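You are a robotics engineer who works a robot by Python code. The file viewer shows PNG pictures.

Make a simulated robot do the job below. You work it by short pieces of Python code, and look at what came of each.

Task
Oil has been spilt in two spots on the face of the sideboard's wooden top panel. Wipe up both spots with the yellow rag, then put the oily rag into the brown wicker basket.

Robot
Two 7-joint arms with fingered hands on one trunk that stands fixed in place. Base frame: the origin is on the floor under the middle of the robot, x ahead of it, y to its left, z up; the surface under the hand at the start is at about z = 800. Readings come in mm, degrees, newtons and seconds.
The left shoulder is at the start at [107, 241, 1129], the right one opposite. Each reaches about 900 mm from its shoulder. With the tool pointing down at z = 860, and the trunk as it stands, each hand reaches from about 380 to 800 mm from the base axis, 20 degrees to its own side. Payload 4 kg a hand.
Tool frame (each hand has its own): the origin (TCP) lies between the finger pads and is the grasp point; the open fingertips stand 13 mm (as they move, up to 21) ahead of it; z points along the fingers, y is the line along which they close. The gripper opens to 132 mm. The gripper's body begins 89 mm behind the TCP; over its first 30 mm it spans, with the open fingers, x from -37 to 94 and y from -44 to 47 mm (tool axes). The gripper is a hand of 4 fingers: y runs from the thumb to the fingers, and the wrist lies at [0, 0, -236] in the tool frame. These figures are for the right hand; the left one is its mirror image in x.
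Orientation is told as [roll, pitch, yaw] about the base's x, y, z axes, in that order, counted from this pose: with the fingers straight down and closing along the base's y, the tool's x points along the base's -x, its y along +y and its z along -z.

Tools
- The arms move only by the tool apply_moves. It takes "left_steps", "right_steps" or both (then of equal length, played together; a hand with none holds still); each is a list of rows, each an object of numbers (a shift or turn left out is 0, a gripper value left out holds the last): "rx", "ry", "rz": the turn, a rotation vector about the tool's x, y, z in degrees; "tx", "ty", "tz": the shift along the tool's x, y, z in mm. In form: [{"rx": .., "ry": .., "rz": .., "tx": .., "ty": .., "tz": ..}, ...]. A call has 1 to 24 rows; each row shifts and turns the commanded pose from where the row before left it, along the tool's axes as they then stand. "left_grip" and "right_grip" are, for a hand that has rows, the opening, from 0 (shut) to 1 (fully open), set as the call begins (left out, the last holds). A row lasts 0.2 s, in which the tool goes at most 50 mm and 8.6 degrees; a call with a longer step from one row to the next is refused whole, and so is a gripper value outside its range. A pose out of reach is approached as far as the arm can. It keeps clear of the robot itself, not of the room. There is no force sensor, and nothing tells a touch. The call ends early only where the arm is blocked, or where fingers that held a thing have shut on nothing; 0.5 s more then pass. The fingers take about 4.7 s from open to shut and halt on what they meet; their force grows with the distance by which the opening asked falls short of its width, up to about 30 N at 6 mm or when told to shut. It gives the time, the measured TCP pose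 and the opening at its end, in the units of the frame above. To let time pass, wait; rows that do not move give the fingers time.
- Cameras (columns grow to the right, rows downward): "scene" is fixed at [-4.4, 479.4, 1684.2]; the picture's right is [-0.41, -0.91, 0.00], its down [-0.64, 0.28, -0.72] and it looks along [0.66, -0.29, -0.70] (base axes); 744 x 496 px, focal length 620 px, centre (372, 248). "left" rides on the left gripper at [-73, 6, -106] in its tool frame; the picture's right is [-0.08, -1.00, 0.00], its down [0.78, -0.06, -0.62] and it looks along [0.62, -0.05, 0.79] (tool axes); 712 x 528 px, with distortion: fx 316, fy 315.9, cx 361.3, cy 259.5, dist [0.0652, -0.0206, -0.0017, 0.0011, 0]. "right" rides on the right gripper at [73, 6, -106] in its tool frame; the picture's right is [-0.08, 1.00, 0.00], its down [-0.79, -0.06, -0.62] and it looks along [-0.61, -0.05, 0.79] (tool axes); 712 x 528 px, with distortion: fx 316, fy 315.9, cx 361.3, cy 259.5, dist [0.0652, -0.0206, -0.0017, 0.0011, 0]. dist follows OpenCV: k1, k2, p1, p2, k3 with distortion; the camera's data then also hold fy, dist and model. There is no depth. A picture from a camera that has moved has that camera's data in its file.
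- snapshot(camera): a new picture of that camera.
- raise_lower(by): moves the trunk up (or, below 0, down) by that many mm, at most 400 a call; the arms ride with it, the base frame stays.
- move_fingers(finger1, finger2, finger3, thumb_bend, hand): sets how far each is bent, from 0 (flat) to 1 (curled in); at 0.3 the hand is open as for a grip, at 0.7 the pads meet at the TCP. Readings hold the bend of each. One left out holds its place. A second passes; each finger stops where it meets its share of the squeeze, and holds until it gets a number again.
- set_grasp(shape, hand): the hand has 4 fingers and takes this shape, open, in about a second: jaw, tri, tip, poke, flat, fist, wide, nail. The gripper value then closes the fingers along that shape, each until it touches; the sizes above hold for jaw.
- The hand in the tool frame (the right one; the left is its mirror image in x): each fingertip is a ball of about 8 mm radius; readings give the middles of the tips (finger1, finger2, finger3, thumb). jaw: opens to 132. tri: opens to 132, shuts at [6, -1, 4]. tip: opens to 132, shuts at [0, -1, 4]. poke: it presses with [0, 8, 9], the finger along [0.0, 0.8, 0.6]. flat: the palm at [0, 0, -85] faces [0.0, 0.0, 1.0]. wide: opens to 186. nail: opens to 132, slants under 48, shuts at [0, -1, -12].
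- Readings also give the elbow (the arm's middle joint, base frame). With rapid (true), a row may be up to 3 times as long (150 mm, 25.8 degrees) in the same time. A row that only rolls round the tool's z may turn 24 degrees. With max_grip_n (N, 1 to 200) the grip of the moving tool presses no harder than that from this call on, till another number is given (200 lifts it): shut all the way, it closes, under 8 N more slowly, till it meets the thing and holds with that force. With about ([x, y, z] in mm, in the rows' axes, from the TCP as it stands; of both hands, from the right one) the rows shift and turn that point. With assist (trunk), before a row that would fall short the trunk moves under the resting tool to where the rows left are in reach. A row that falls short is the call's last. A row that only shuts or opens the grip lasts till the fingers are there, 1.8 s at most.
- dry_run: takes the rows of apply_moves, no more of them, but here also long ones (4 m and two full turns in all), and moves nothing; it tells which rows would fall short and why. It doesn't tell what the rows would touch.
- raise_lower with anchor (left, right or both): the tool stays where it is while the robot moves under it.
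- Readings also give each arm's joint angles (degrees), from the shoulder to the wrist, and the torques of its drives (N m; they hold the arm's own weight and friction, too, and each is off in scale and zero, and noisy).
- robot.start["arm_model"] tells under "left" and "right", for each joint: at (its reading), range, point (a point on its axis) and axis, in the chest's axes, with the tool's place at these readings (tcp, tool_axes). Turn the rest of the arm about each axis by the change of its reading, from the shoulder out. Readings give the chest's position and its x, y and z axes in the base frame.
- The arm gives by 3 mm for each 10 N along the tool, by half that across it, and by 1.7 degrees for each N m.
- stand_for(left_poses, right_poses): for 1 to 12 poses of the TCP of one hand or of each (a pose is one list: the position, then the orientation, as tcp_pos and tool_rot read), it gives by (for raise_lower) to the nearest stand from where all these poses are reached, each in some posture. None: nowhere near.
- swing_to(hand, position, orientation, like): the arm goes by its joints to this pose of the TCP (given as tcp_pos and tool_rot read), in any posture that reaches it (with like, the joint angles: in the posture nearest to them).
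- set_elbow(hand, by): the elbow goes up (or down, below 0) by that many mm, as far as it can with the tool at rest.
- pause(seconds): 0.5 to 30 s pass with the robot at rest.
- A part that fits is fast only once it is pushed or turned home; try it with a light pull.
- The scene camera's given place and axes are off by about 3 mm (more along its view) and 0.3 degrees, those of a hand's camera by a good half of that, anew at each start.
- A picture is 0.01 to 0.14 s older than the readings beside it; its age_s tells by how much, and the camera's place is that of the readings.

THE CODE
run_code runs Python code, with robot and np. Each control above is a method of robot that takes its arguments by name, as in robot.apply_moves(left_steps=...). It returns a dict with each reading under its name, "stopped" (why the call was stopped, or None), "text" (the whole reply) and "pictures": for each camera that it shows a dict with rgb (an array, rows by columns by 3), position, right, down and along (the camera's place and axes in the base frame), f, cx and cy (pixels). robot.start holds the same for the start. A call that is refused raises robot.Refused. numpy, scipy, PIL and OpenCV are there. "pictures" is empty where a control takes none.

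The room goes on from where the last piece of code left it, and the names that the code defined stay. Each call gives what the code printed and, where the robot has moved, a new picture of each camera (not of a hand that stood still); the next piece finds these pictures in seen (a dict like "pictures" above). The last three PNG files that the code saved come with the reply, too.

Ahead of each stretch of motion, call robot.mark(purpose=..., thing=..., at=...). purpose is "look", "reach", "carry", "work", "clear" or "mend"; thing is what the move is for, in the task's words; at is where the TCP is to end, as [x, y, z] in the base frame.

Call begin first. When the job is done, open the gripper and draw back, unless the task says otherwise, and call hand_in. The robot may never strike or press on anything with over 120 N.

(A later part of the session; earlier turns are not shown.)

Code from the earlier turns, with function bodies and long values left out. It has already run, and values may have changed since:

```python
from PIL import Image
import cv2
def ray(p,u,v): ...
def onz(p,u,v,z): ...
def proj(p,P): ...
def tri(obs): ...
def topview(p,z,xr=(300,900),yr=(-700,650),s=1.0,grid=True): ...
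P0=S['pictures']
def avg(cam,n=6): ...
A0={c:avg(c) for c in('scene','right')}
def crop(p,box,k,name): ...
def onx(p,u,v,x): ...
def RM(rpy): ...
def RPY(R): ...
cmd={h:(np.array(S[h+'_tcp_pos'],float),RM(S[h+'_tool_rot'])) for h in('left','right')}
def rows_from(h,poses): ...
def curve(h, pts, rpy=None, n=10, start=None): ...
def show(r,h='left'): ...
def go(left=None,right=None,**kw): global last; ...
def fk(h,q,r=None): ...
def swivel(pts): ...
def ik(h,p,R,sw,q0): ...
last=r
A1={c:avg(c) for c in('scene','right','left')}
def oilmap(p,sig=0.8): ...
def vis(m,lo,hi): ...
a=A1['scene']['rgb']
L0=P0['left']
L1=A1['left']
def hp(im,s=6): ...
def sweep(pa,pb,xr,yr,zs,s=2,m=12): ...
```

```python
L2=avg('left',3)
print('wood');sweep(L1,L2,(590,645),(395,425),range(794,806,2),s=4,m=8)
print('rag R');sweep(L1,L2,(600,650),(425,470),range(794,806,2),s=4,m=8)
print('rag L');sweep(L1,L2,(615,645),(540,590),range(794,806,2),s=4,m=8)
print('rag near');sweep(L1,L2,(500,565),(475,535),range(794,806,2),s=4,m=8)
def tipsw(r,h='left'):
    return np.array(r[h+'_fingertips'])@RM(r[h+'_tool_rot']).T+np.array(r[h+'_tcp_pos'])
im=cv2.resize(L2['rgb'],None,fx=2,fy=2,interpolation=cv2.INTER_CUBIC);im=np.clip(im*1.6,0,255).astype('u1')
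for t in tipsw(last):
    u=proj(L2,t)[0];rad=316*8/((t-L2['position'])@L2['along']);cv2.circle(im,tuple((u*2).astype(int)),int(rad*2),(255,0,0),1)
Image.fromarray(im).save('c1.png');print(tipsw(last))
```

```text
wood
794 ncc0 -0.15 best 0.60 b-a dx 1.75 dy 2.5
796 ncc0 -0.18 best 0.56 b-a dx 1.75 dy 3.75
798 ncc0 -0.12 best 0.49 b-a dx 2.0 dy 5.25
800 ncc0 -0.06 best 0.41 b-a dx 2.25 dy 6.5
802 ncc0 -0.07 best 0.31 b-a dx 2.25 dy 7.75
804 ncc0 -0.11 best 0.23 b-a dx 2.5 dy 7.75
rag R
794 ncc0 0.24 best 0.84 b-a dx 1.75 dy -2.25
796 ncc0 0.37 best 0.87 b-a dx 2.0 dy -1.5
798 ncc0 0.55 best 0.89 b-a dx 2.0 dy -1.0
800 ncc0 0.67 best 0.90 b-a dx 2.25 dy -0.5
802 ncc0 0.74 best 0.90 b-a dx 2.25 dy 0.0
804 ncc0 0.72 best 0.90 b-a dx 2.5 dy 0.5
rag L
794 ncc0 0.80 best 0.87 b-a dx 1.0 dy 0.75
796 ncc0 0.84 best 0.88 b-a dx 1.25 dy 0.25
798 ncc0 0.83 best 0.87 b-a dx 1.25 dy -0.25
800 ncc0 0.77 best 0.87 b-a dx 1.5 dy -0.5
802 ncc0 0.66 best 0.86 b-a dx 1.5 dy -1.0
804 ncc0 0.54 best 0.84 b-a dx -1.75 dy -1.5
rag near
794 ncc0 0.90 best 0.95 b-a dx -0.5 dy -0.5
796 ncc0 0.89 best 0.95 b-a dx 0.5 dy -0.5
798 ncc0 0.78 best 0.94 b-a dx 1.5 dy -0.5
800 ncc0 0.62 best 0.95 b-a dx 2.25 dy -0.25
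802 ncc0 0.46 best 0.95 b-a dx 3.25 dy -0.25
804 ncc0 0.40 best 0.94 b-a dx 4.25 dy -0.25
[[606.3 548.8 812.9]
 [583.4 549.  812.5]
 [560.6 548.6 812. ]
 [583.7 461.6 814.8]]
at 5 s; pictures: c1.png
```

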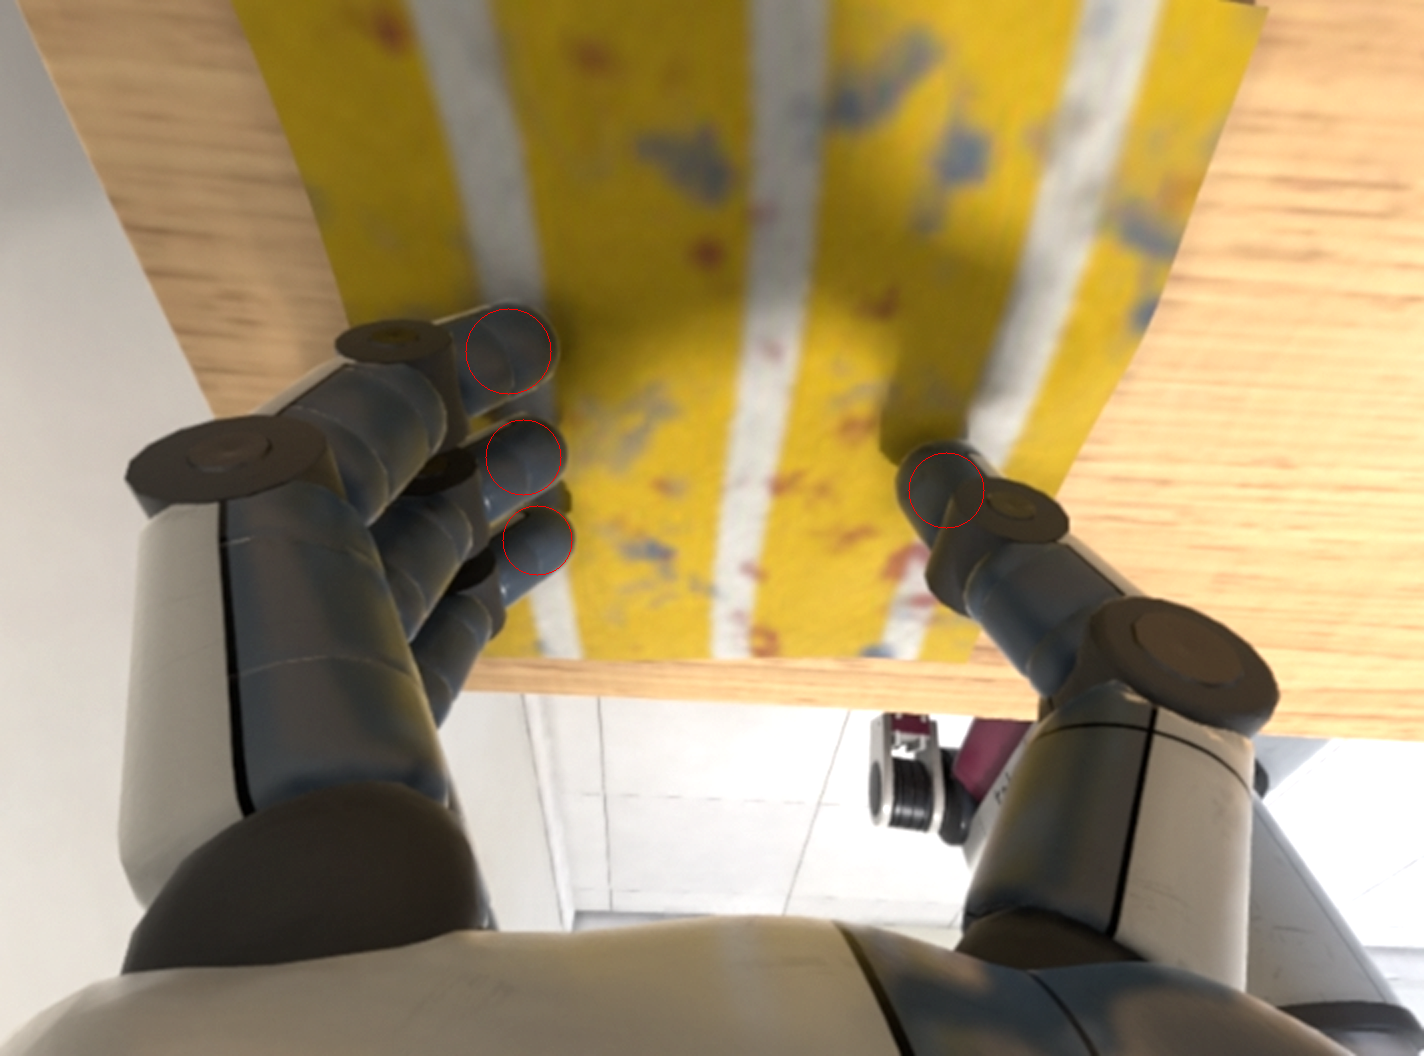

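```python
r=go(left=curve('left',[[582,507,810]],[0,0,0],n=2))
```

```text
t 6.0 stopped None cmd [582. 507. 810.] [0. 0. 0.]
  tcp_pos [581.9, 506.8, 814.8]
  tool_rot [0.2, -0.1, 0.2]
  opening 68.3
  bend [0.49, 0.49, 0.49, 0.49]
  fingertips [[-22.6, 42.2, 4.6], [0.3, 42.4, 5.0], [23.1, 42.1, 5.6], [0.2, -45.0, 2.9]]
  joint angles [135.3, 49.5, 17.6, 78.6, -53.8, -53.1, 93.4]
  joint torques [13.14, -5.79, 3.8, -2.99, 0.0, 0.57, -0.11]
  elbow [319.3, 496.6, 1226.2]
  chest [88.0, 0.6, 1132.3]
at 6 s; pictures: scene
```

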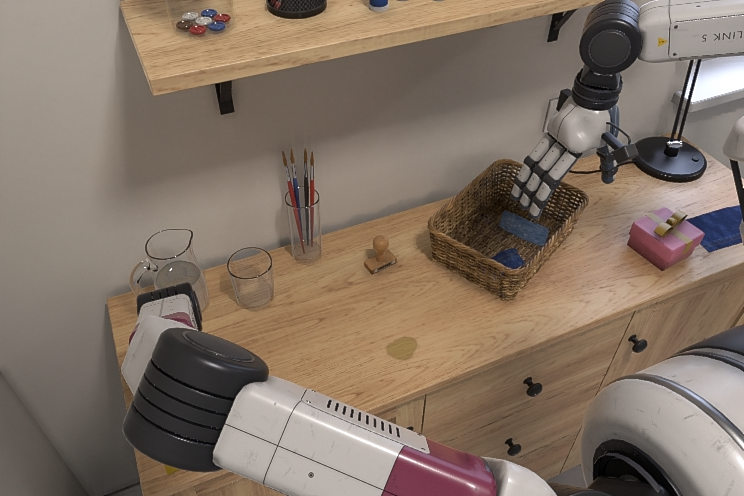

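```python
r=go(left=curve('left',[[582,507,811]],[0,0,0],n=13),left_grip=0)
p=avg('left',2);Image.fromarray(np.clip(cv2.resize(p['rgb'],None,fx=2,fy=2,interpolation=cv2.INTER_CUBIC)*1.4,0,255).astype('u1')).save('c1.png')
```

```text
t 12.3 stopped None cmd [582. 507. 811.] [0. 0. 0.]
  tcp_pos [582.0, 506.6, 815.6]
  tool_rot [-0.1, -0.2, 0.1]
  opening 0.0
  bend [0.79, 0.68, 0.78, 0.72]
  fingertips [[-23.1, -12.0, -1.5], [-0.2, 11.1, 6.0], [23.2, -9.5, -1.1], [-0.2, -6.9, 2.0]]
  joint angles [135.5, 49.5, 17.6, 78.7, -53.6, -53.1, 93.2]
  joint torques [12.48, -5.04, 2.89, -3.8, -0.33, 0.19, -0.06]
  elbow [319.3, 496.6, 1226.2]
  chest [88.4, 0.6, 1132.0]
at 12 s; pictures: scene, left, c1.png
```

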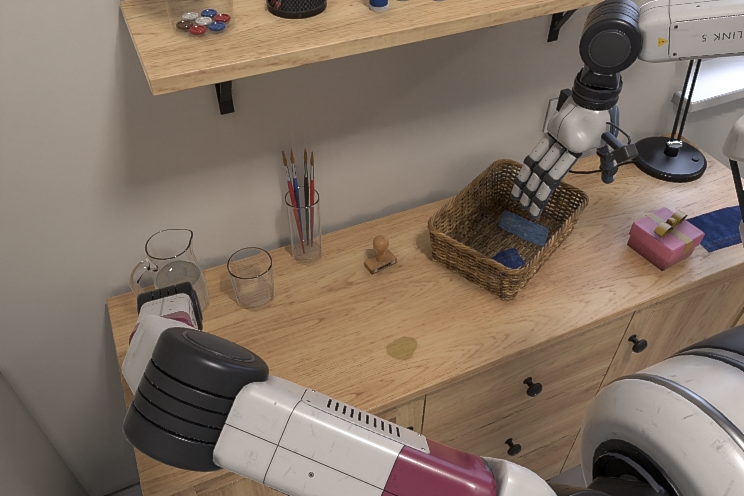

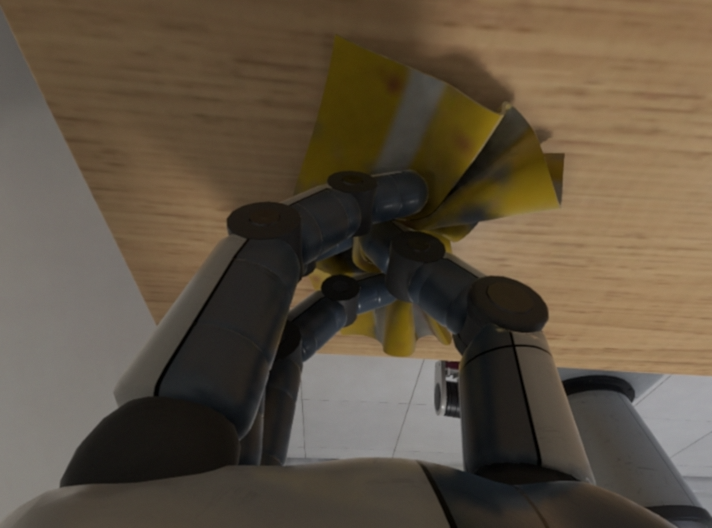

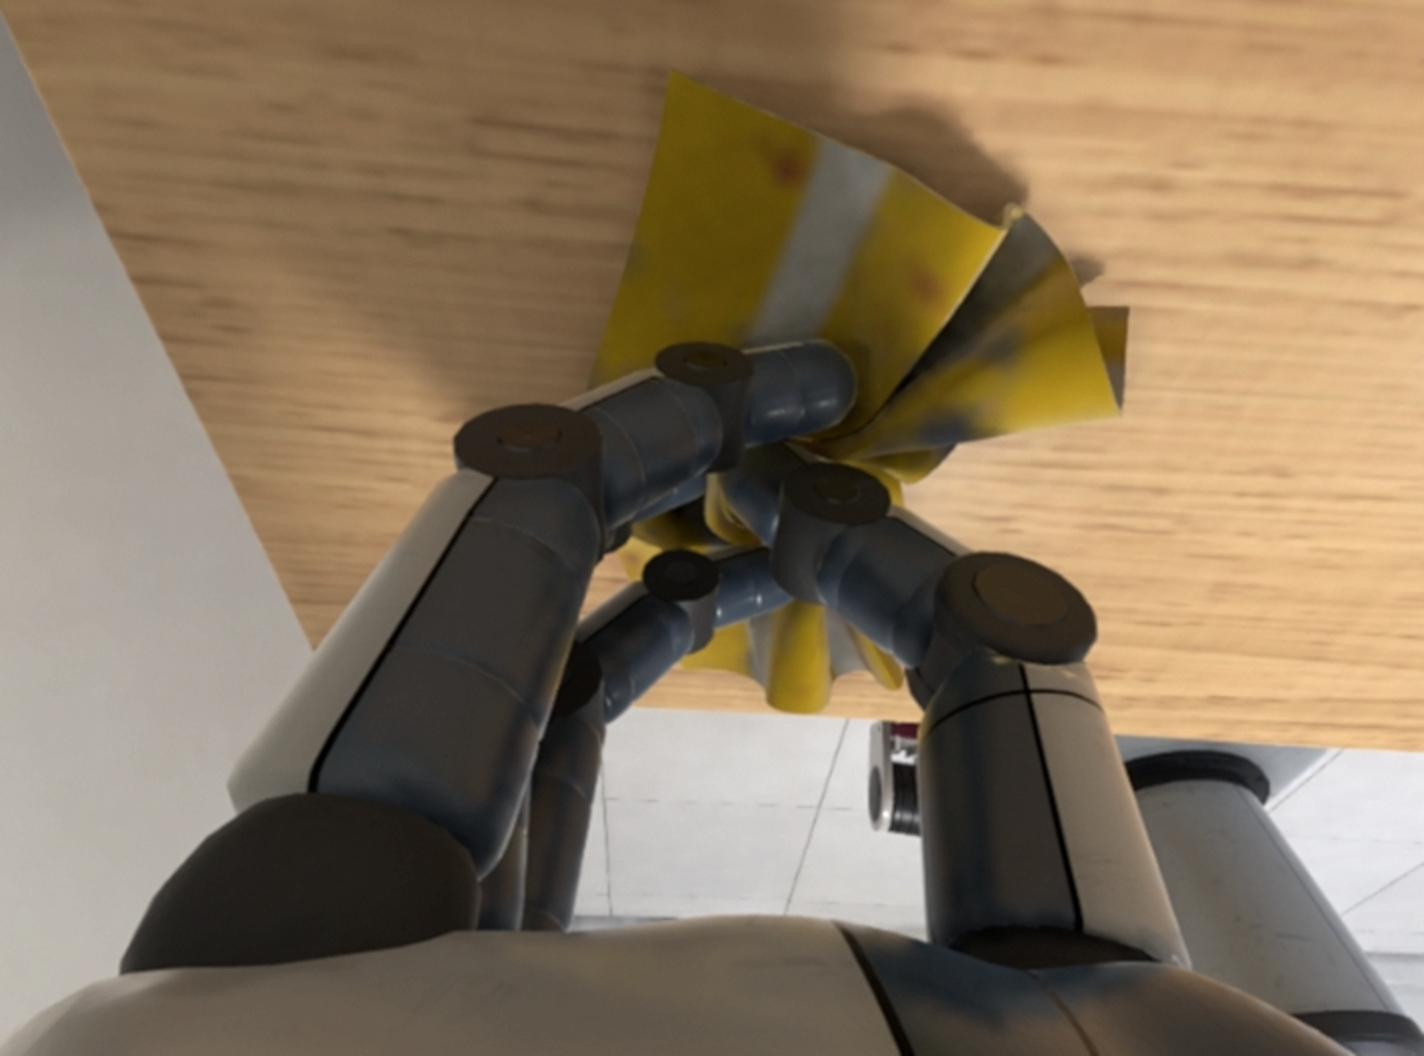

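```python
path=curve('left',[[582,507,880],[572,330,880],[570,240,838]],[0,0,0],n=10)
I=RM([0,0,0])
d=robot.dry_run(left_steps=rows_from('left',path+[([570,220,812],I),([570,90,812],I),([545,90,812],I),([600,90,812],I)]))
print(d['text'])
if 'fall short' not in d['text']:
    robot.mark(purpose='carry',thing='yellow rag',at=[570,240,838])
    r=go(left=path)
```

```text
every row is in reach
left fingertips at the last pose, as now bent (base frame): [[623.0, 78.0, 814.0], [600.0, 101.0, 806.0], [577.0, 80.0, 814.0], [600.0, 83.0, 810.0]]
t 14.8 stopped None cmd [570. 240. 838.] [0. 0. 0.]
  tcp_pos [570.7, 240.5, 838.4]
  tool_rot [0.0, 0.1, 0.1]
  opening 0.0
  bend [0.8, 0.62, 0.8, 0.9]
  fingertips [[-22.5, -14.7, -2.8], [0.4, 17.5, 11.1], [23.2, -14.1, -2.8], [-0.1, 5.3, -0.5]]
  joint angles [138.8, 24.1, 23.8, 101.0, -53.3, -42.9, 130.4]
  joint torques [18.27, -1.83, 4.35, -3.41, -0.14, 0.1, -0.05]
  elbow [381.0, 369.3, 1295.9]
  chest [87.4, 0.4, 1134.0]
at 15 s; pictures: scene, left
```

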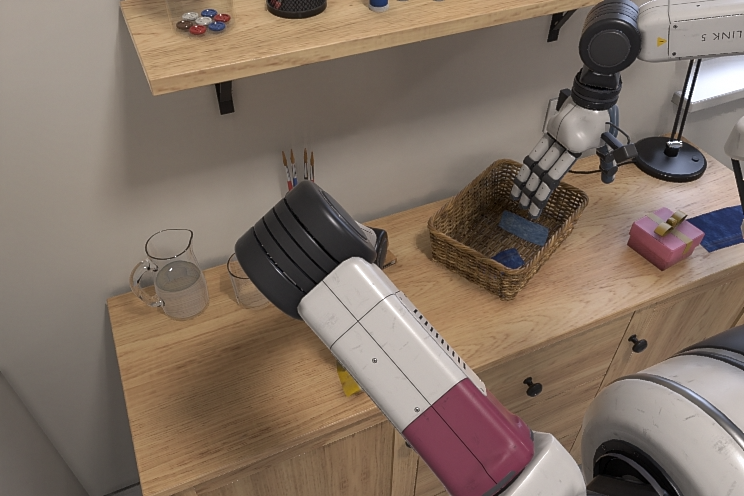

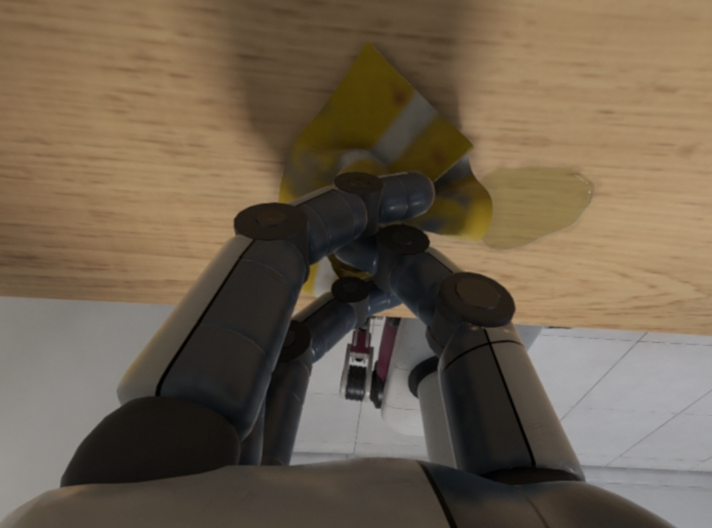

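```python
def big(p,name,g=1.4):Image.fromarray(np.clip(cv2.resize(p['rgb'],None,fx=2,fy=2,interpolation=cv2.INTER_CUBIC)*g,0,255).astype('u1')).save(name)
ZT=799.5
L3=avg('left',3);big(L3,'c1.png')
Image.fromarray(topview(L3,ZT,(470,670),(80,350),4)).save('t1.png')
S3=avg('scene',4);crop(S3,(90,210,440,496),4,'c2.png')
rr=robot.snapshot(camera='left');print(rr.get('left_fingertips'),rr.get('left_bend'),rr.get('time_s'))
```

```text
None None None
at 15 s; pictures: c1.png, t1.png, c2.png
```

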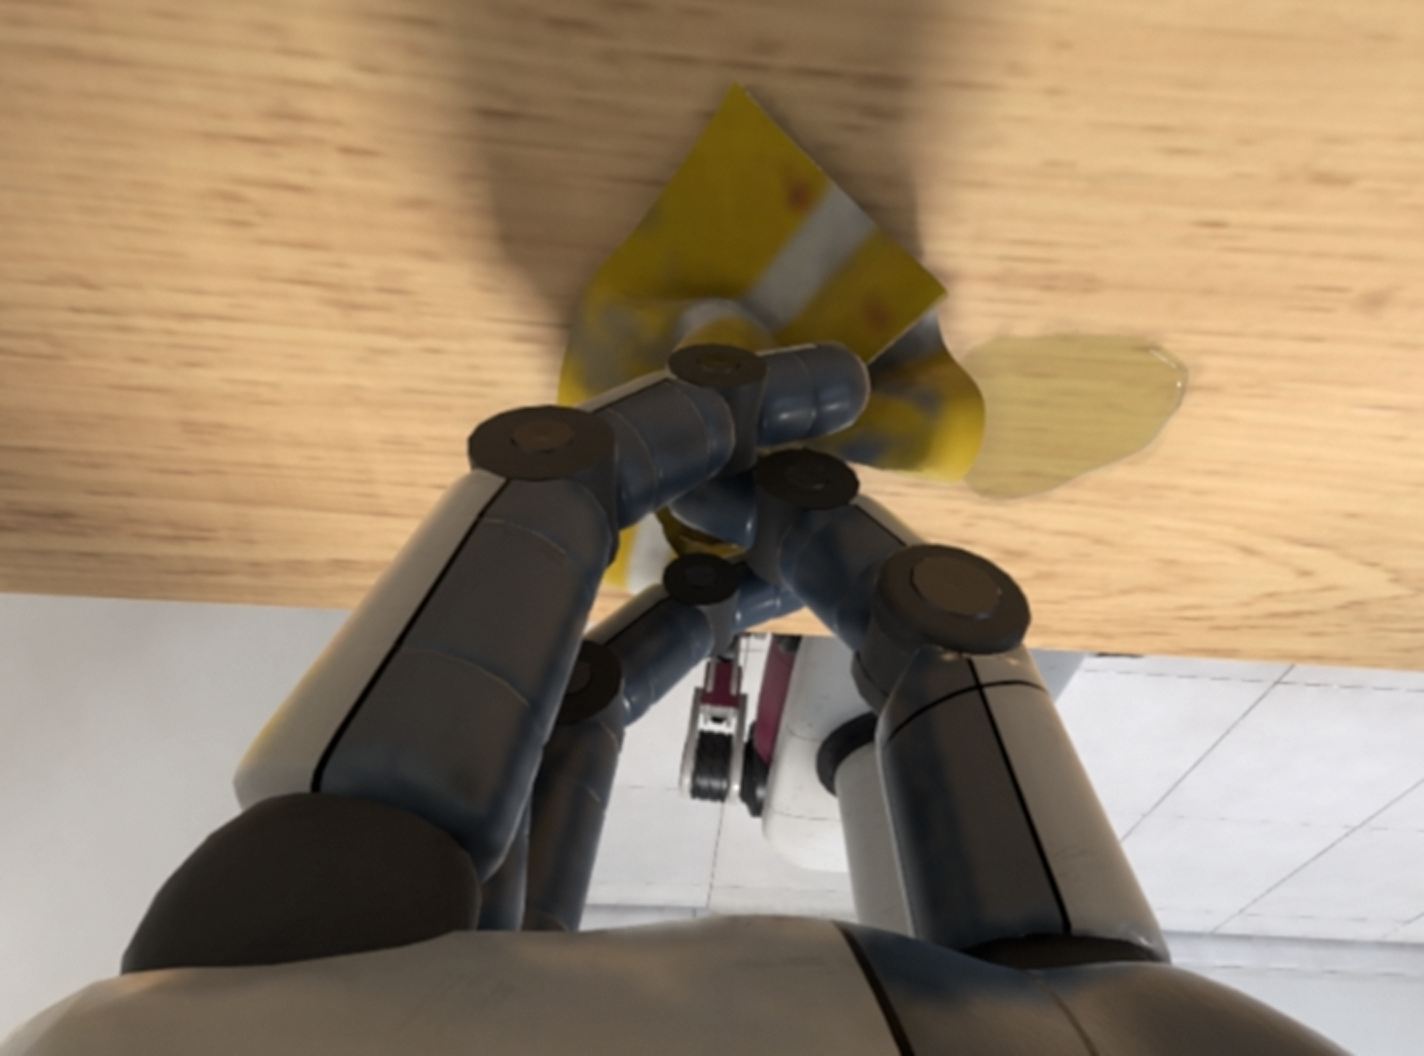

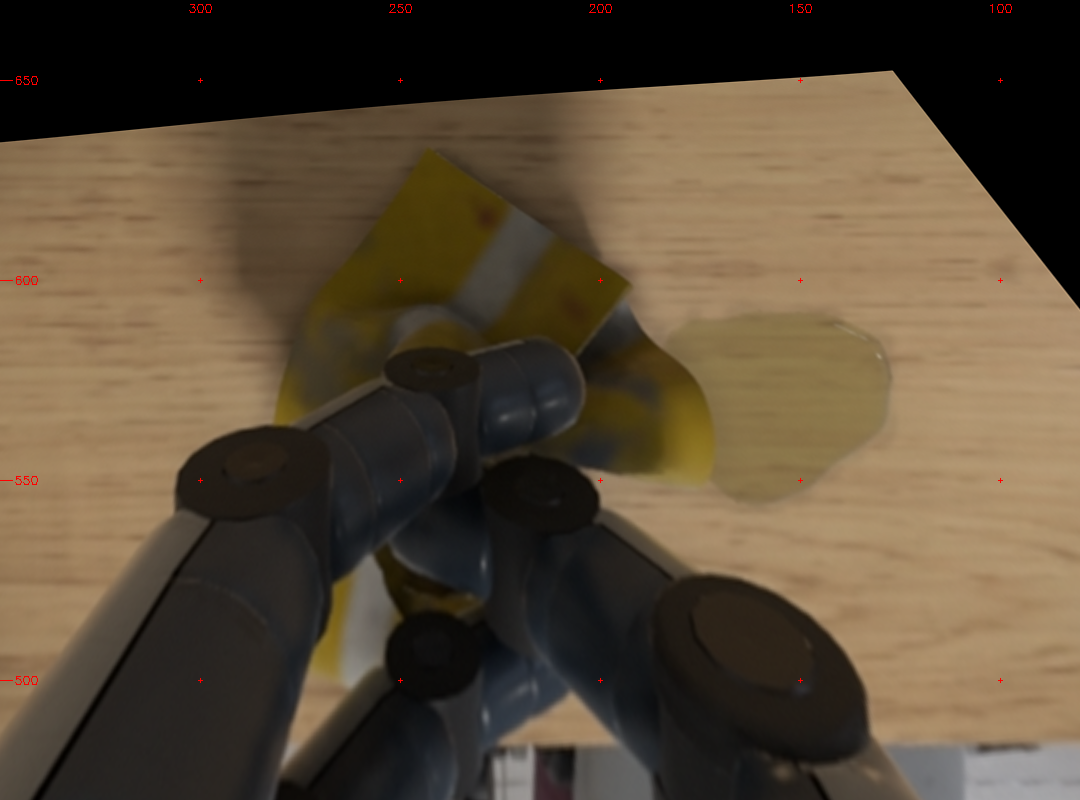

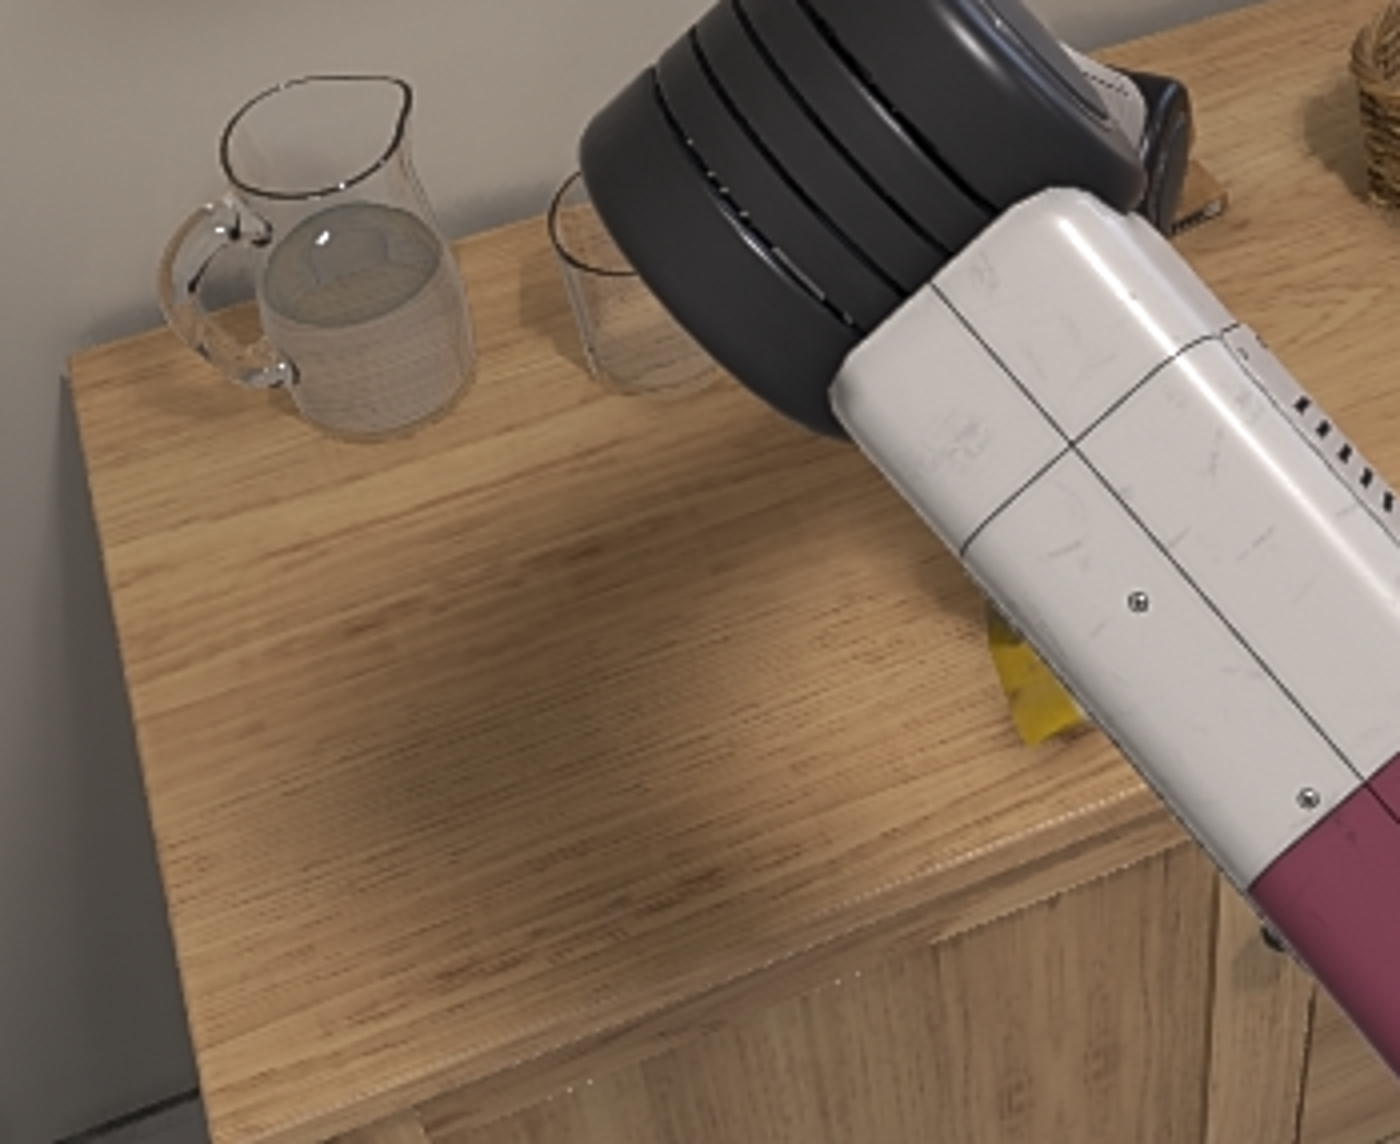

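```python
def poly(pts,step=15,R=None,h='left'):
    R=cmd[h][1] if R is None else R
    P=np.array([cmd[h][0]]+[np.array(p,float) for p in pts]);L=np.r_[0,np.cumsum(np.linalg.norm(np.diff(P,axis=0),axis=1))]
    n=int(np.ceil(L[-1]/step));return [(np.array([np.interp(s,L,P[:,k]) for k in range(3)]),R) for s in np.linspace(0,L[-1],n+1)[1:]]
robot.mark(purpose='work',thing='first oil spot',at=[568,70,818])
r=go(left=poly([[569,220,824],[568,198,818],[568,70,818]],14))
big(avg('left',3),'c1.png');big(avg('right',3),'c2.png',1.1)
```

```text
t 17.8 stopped None cmd [568.  70. 818.] [0. 0. 0.]
  tcp_pos [568.0, 70.9, 820.6]
  tool_rot [0.3, 0.0, 0.1]
  opening 0.0
  bend [0.8, 0.61, 0.8, 0.92]
  fingertips [[-22.5, -14.7, -2.8], [0.7, 18.8, 11.2], [23.4, -14.7, -2.6], [0.2, 6.1, -2.0]]
  joint angles [132.6, 2.7, 32.8, 93.2, -47.2, -42.2, 144.5]
  joint torques [16.64, 1.15, 4.13, -3.21, 0.28, 0.62, -0.03]
  elbow [420.4, 239.5, 1277.0]
  chest [87.3, 0.4, 1134.1]
at 18 s; pictures: scene, left, c1.png, c2.png
```

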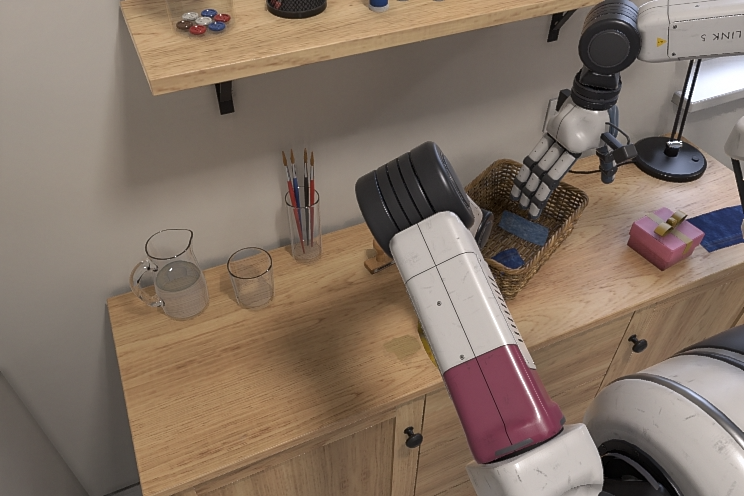

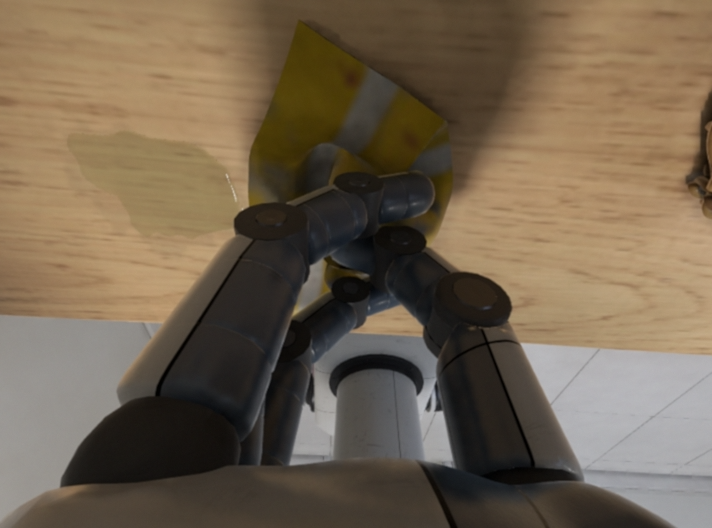

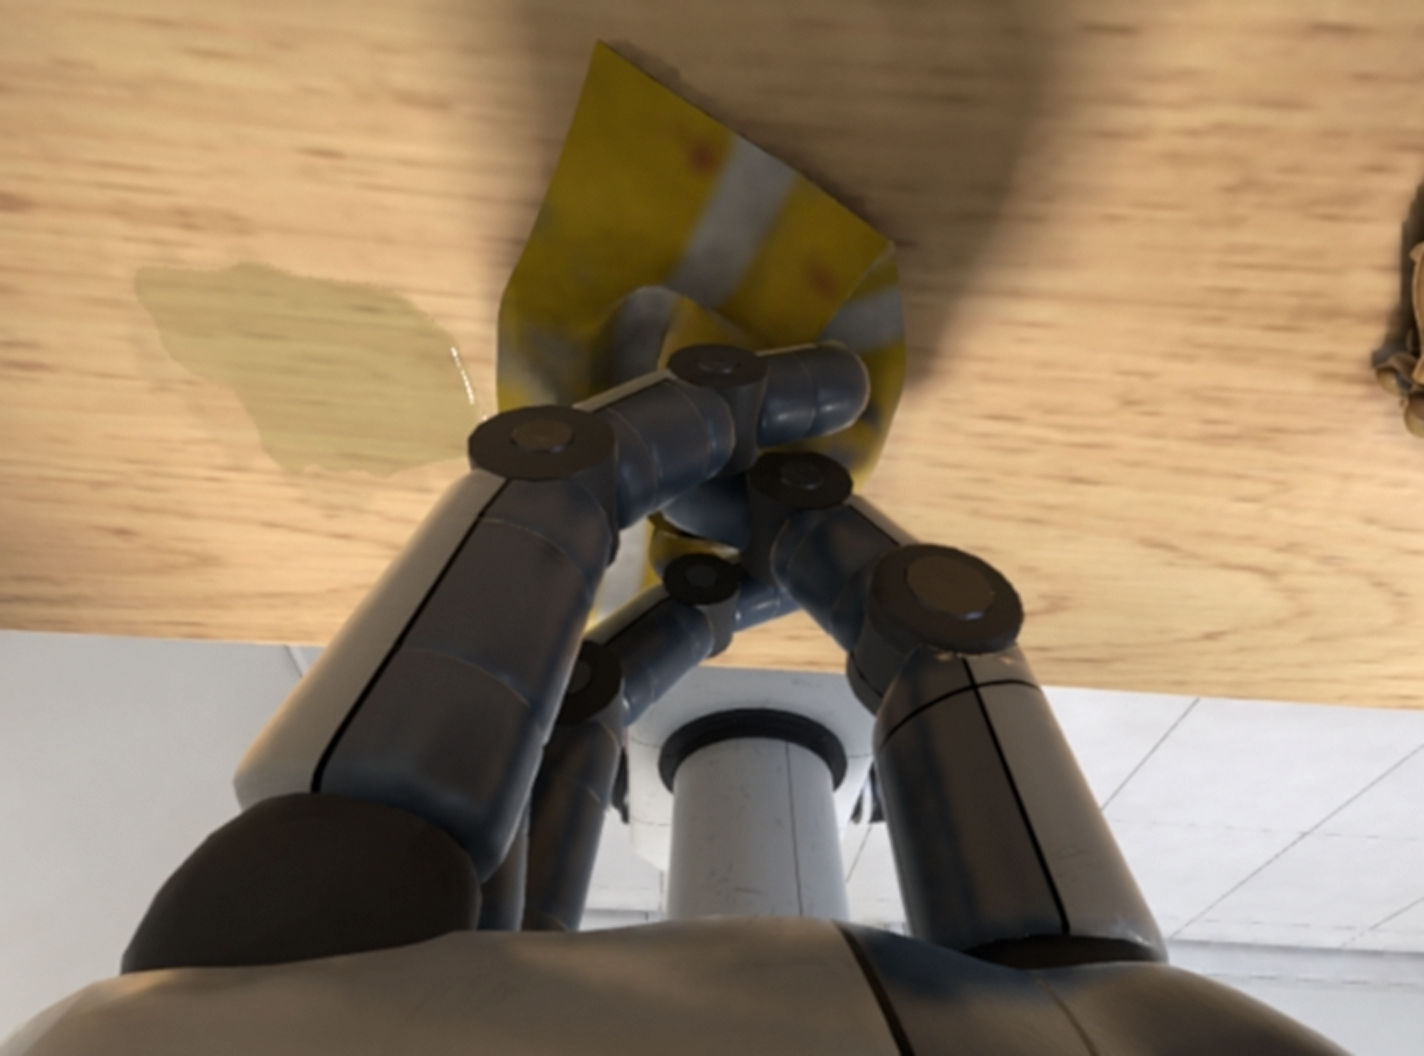

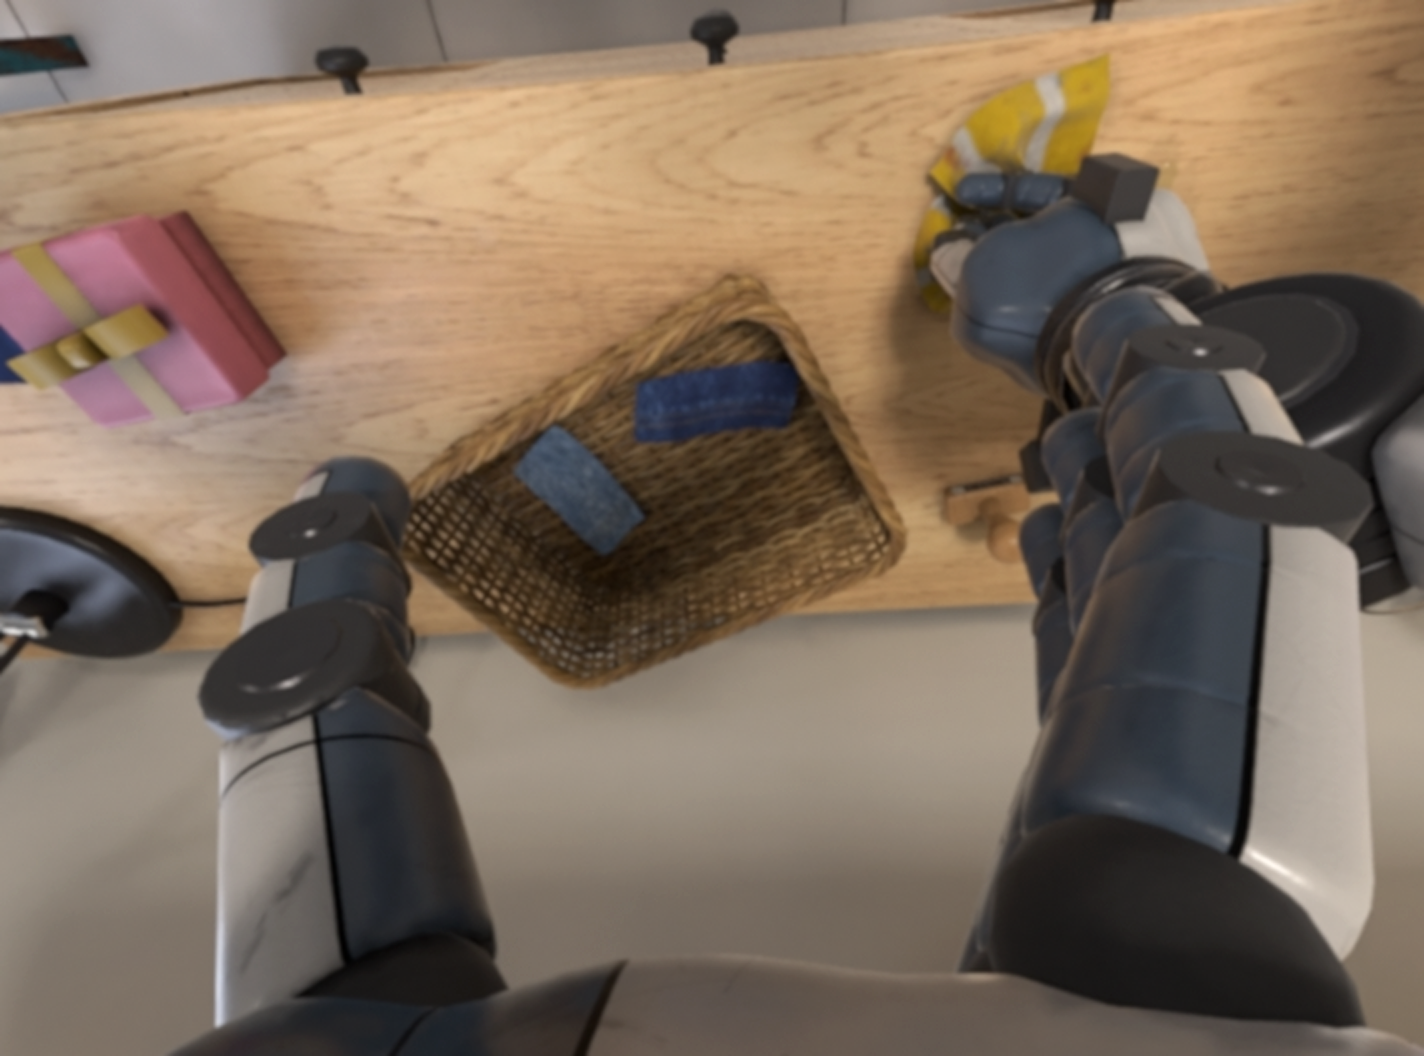

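```python
L4=avg('left',3)
t4=topview(L4,ZT,(490,650),(20,260),4)
robot.mark(purpose='work',thing='first oil spot',at=[570,225,817])
def smooth(pts,step=18,R=None,h='left',it=3):
    P=np.array([cmd[h][0]]+[np.array(p,float) for p in pts])
    for _ in range(it):
        Q=[P[0]]
        for a,b in zip(P[:-1],P[1:]):
            L=np.linalg.norm(b-a);f=min(0.25,10/max(L,1e-6));Q+=[a+(b-a)*f,b-(b-a)*f]
        P=np.array(Q+[P[-1]])
    return poly(P[1:],step,R,h)
path=smooth([[582,90,817],[582,185,817],[554,185,817],[554,85,817],[570,85,817],[570,225,817]],18);print(len(path))
r=go(left=path)
L5=avg('left',3)
Image.fromarray(np.vstack([t4,topview(L5,ZT,(490,650),(20,260),4)])).save('t1.png');big(L5,'c1.png',1.3)
```

```text
22
t 22.6 stopped None cmd [570. 225. 817.] [0. 0. 0.]
  tcp_pos [570.9, 221.7, 820.4]
  tool_rot [-0.1, -0.2, 0.0]
  opening 0.0
  bend [0.8, 0.62, 0.8, 0.91]
  fingertips [[-22.5, -14.7, -2.8], [-0.2, 17.9, 10.8], [23.4, -14.7, -2.6], [0.2, 6.1, -2.0]]
  joint angles [136.7, 20.8, 23.7, 100.7, -53.1, -39.8, 132.5]
  joint torques [13.65, -0.54, -0.33, -2.63, -0.48, -0.82, -0.03]
  elbow [393.4, 353.0, 1285.6]
  chest [87.3, -1.2, 1133.4]
at 23 s; pictures: scene, left, t1.png, c1.png
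```

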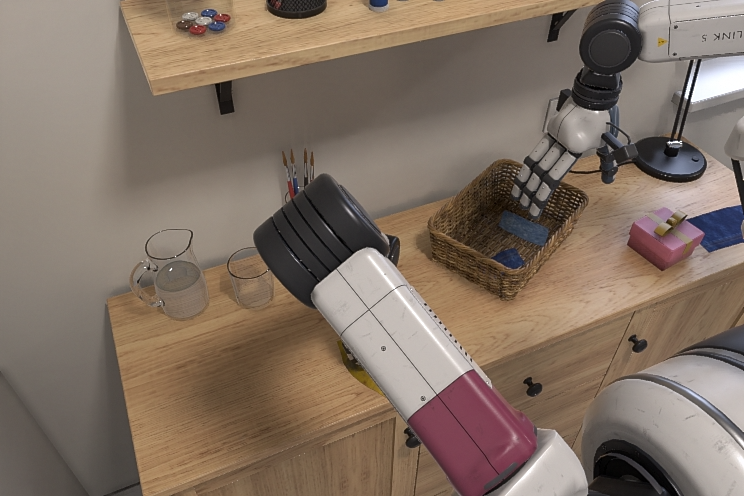

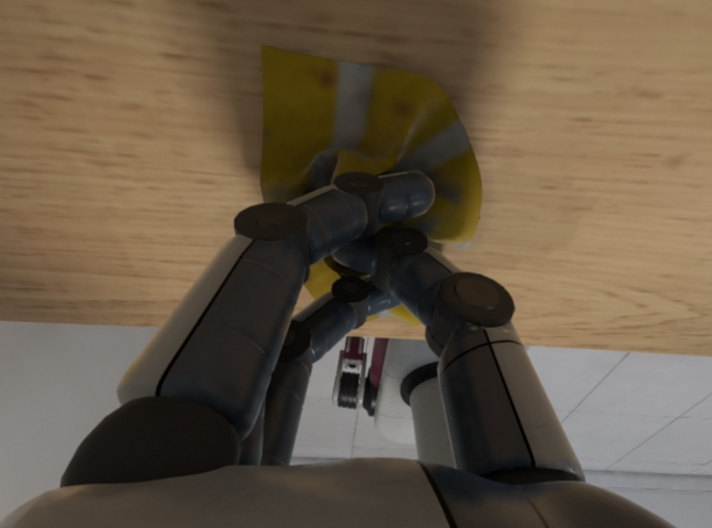

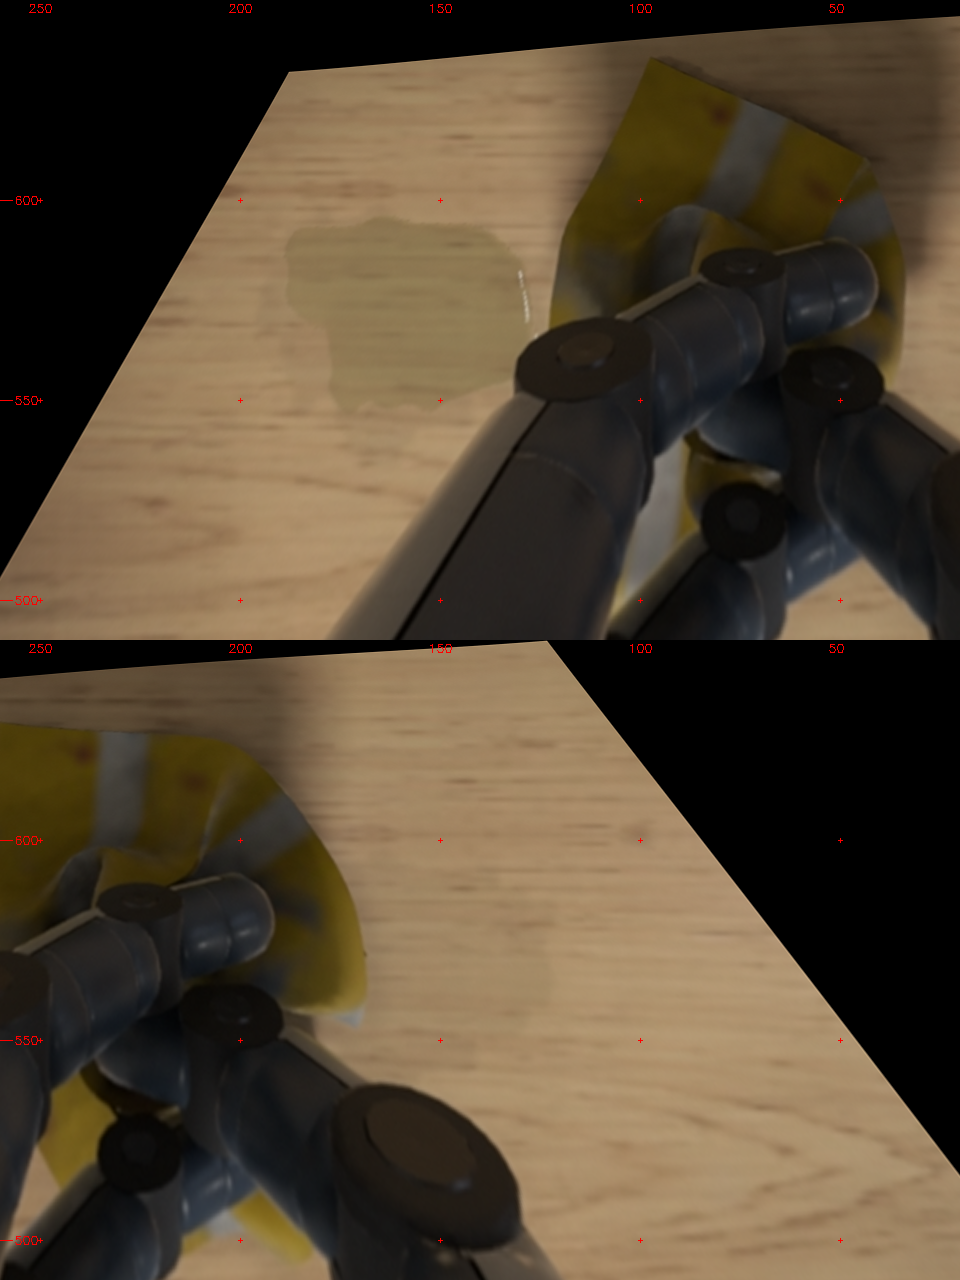

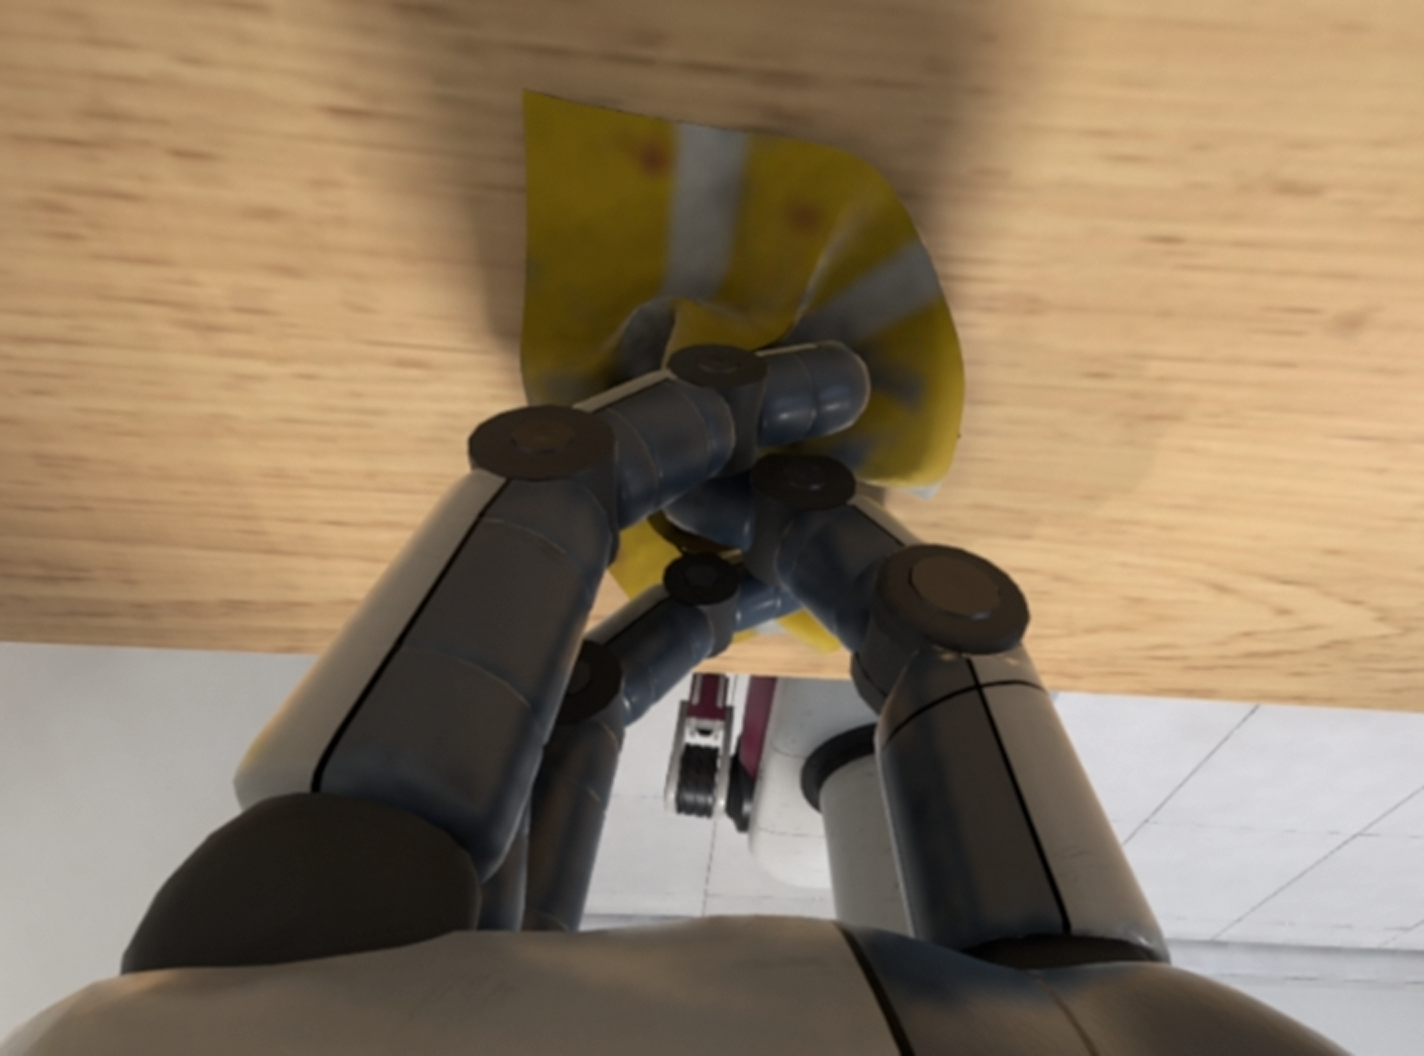

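```python
robot.mark(purpose='work',thing='first oil spot',at=[568,55,817])
path=smooth([[584,200,817],[584,90,817],[552,90,817],[552,185,817],[568,185,817],[568,55,817]],18);print(len(path))
r=go(left=path)
L6=avg('left',4);S6=avg('scene',6)
def omap(p,xr,yr,s,lo=-0.02,hi=0.06,sig=1.0):
    q=dict(p);q['rgb']=np.ascontiguousarray(vis(oilmap(p,sig),lo,hi));return topview(q,ZT,xr,yr,s)
Image.fromarray(np.vstack([np.hstack([topview(p,ZT,(490,650),(20,260),3),omap(p,(490,650),(20,260),3)]) for p in(L5,L6,S6)])).save('t1.png');big(L6,'c1.png',1.3)
```

```text
22
t 27.5 stopped None cmd [568.  55. 817.] [0. 0. 0.]
  tcp_pos [568.1, 54.6, 821.3]
  tool_rot [0.2, 0.0, 0.1]
  opening 0.0
  bend [0.8, 0.61, 0.8, 0.92]
  fingertips [[-22.5, -14.7, -2.8], [-0.2, 19.5, 11.7], [23.4, -14.7, -2.6], [0.2, 8.3, -2.6]]
  joint angles [132.2, 1.0, 34.0, 92.0, -47.1, -43.1, 145.8]
  joint torques [15.82, 0.61, 4.15, -3.49, 0.37, 0.82, 0.02]
  elbow [418.6, 231.0, 1274.2]
  chest [88.7, 0.3, 1133.0]
at 27 s; pictures: scene, left, t1.png, c1.png
```

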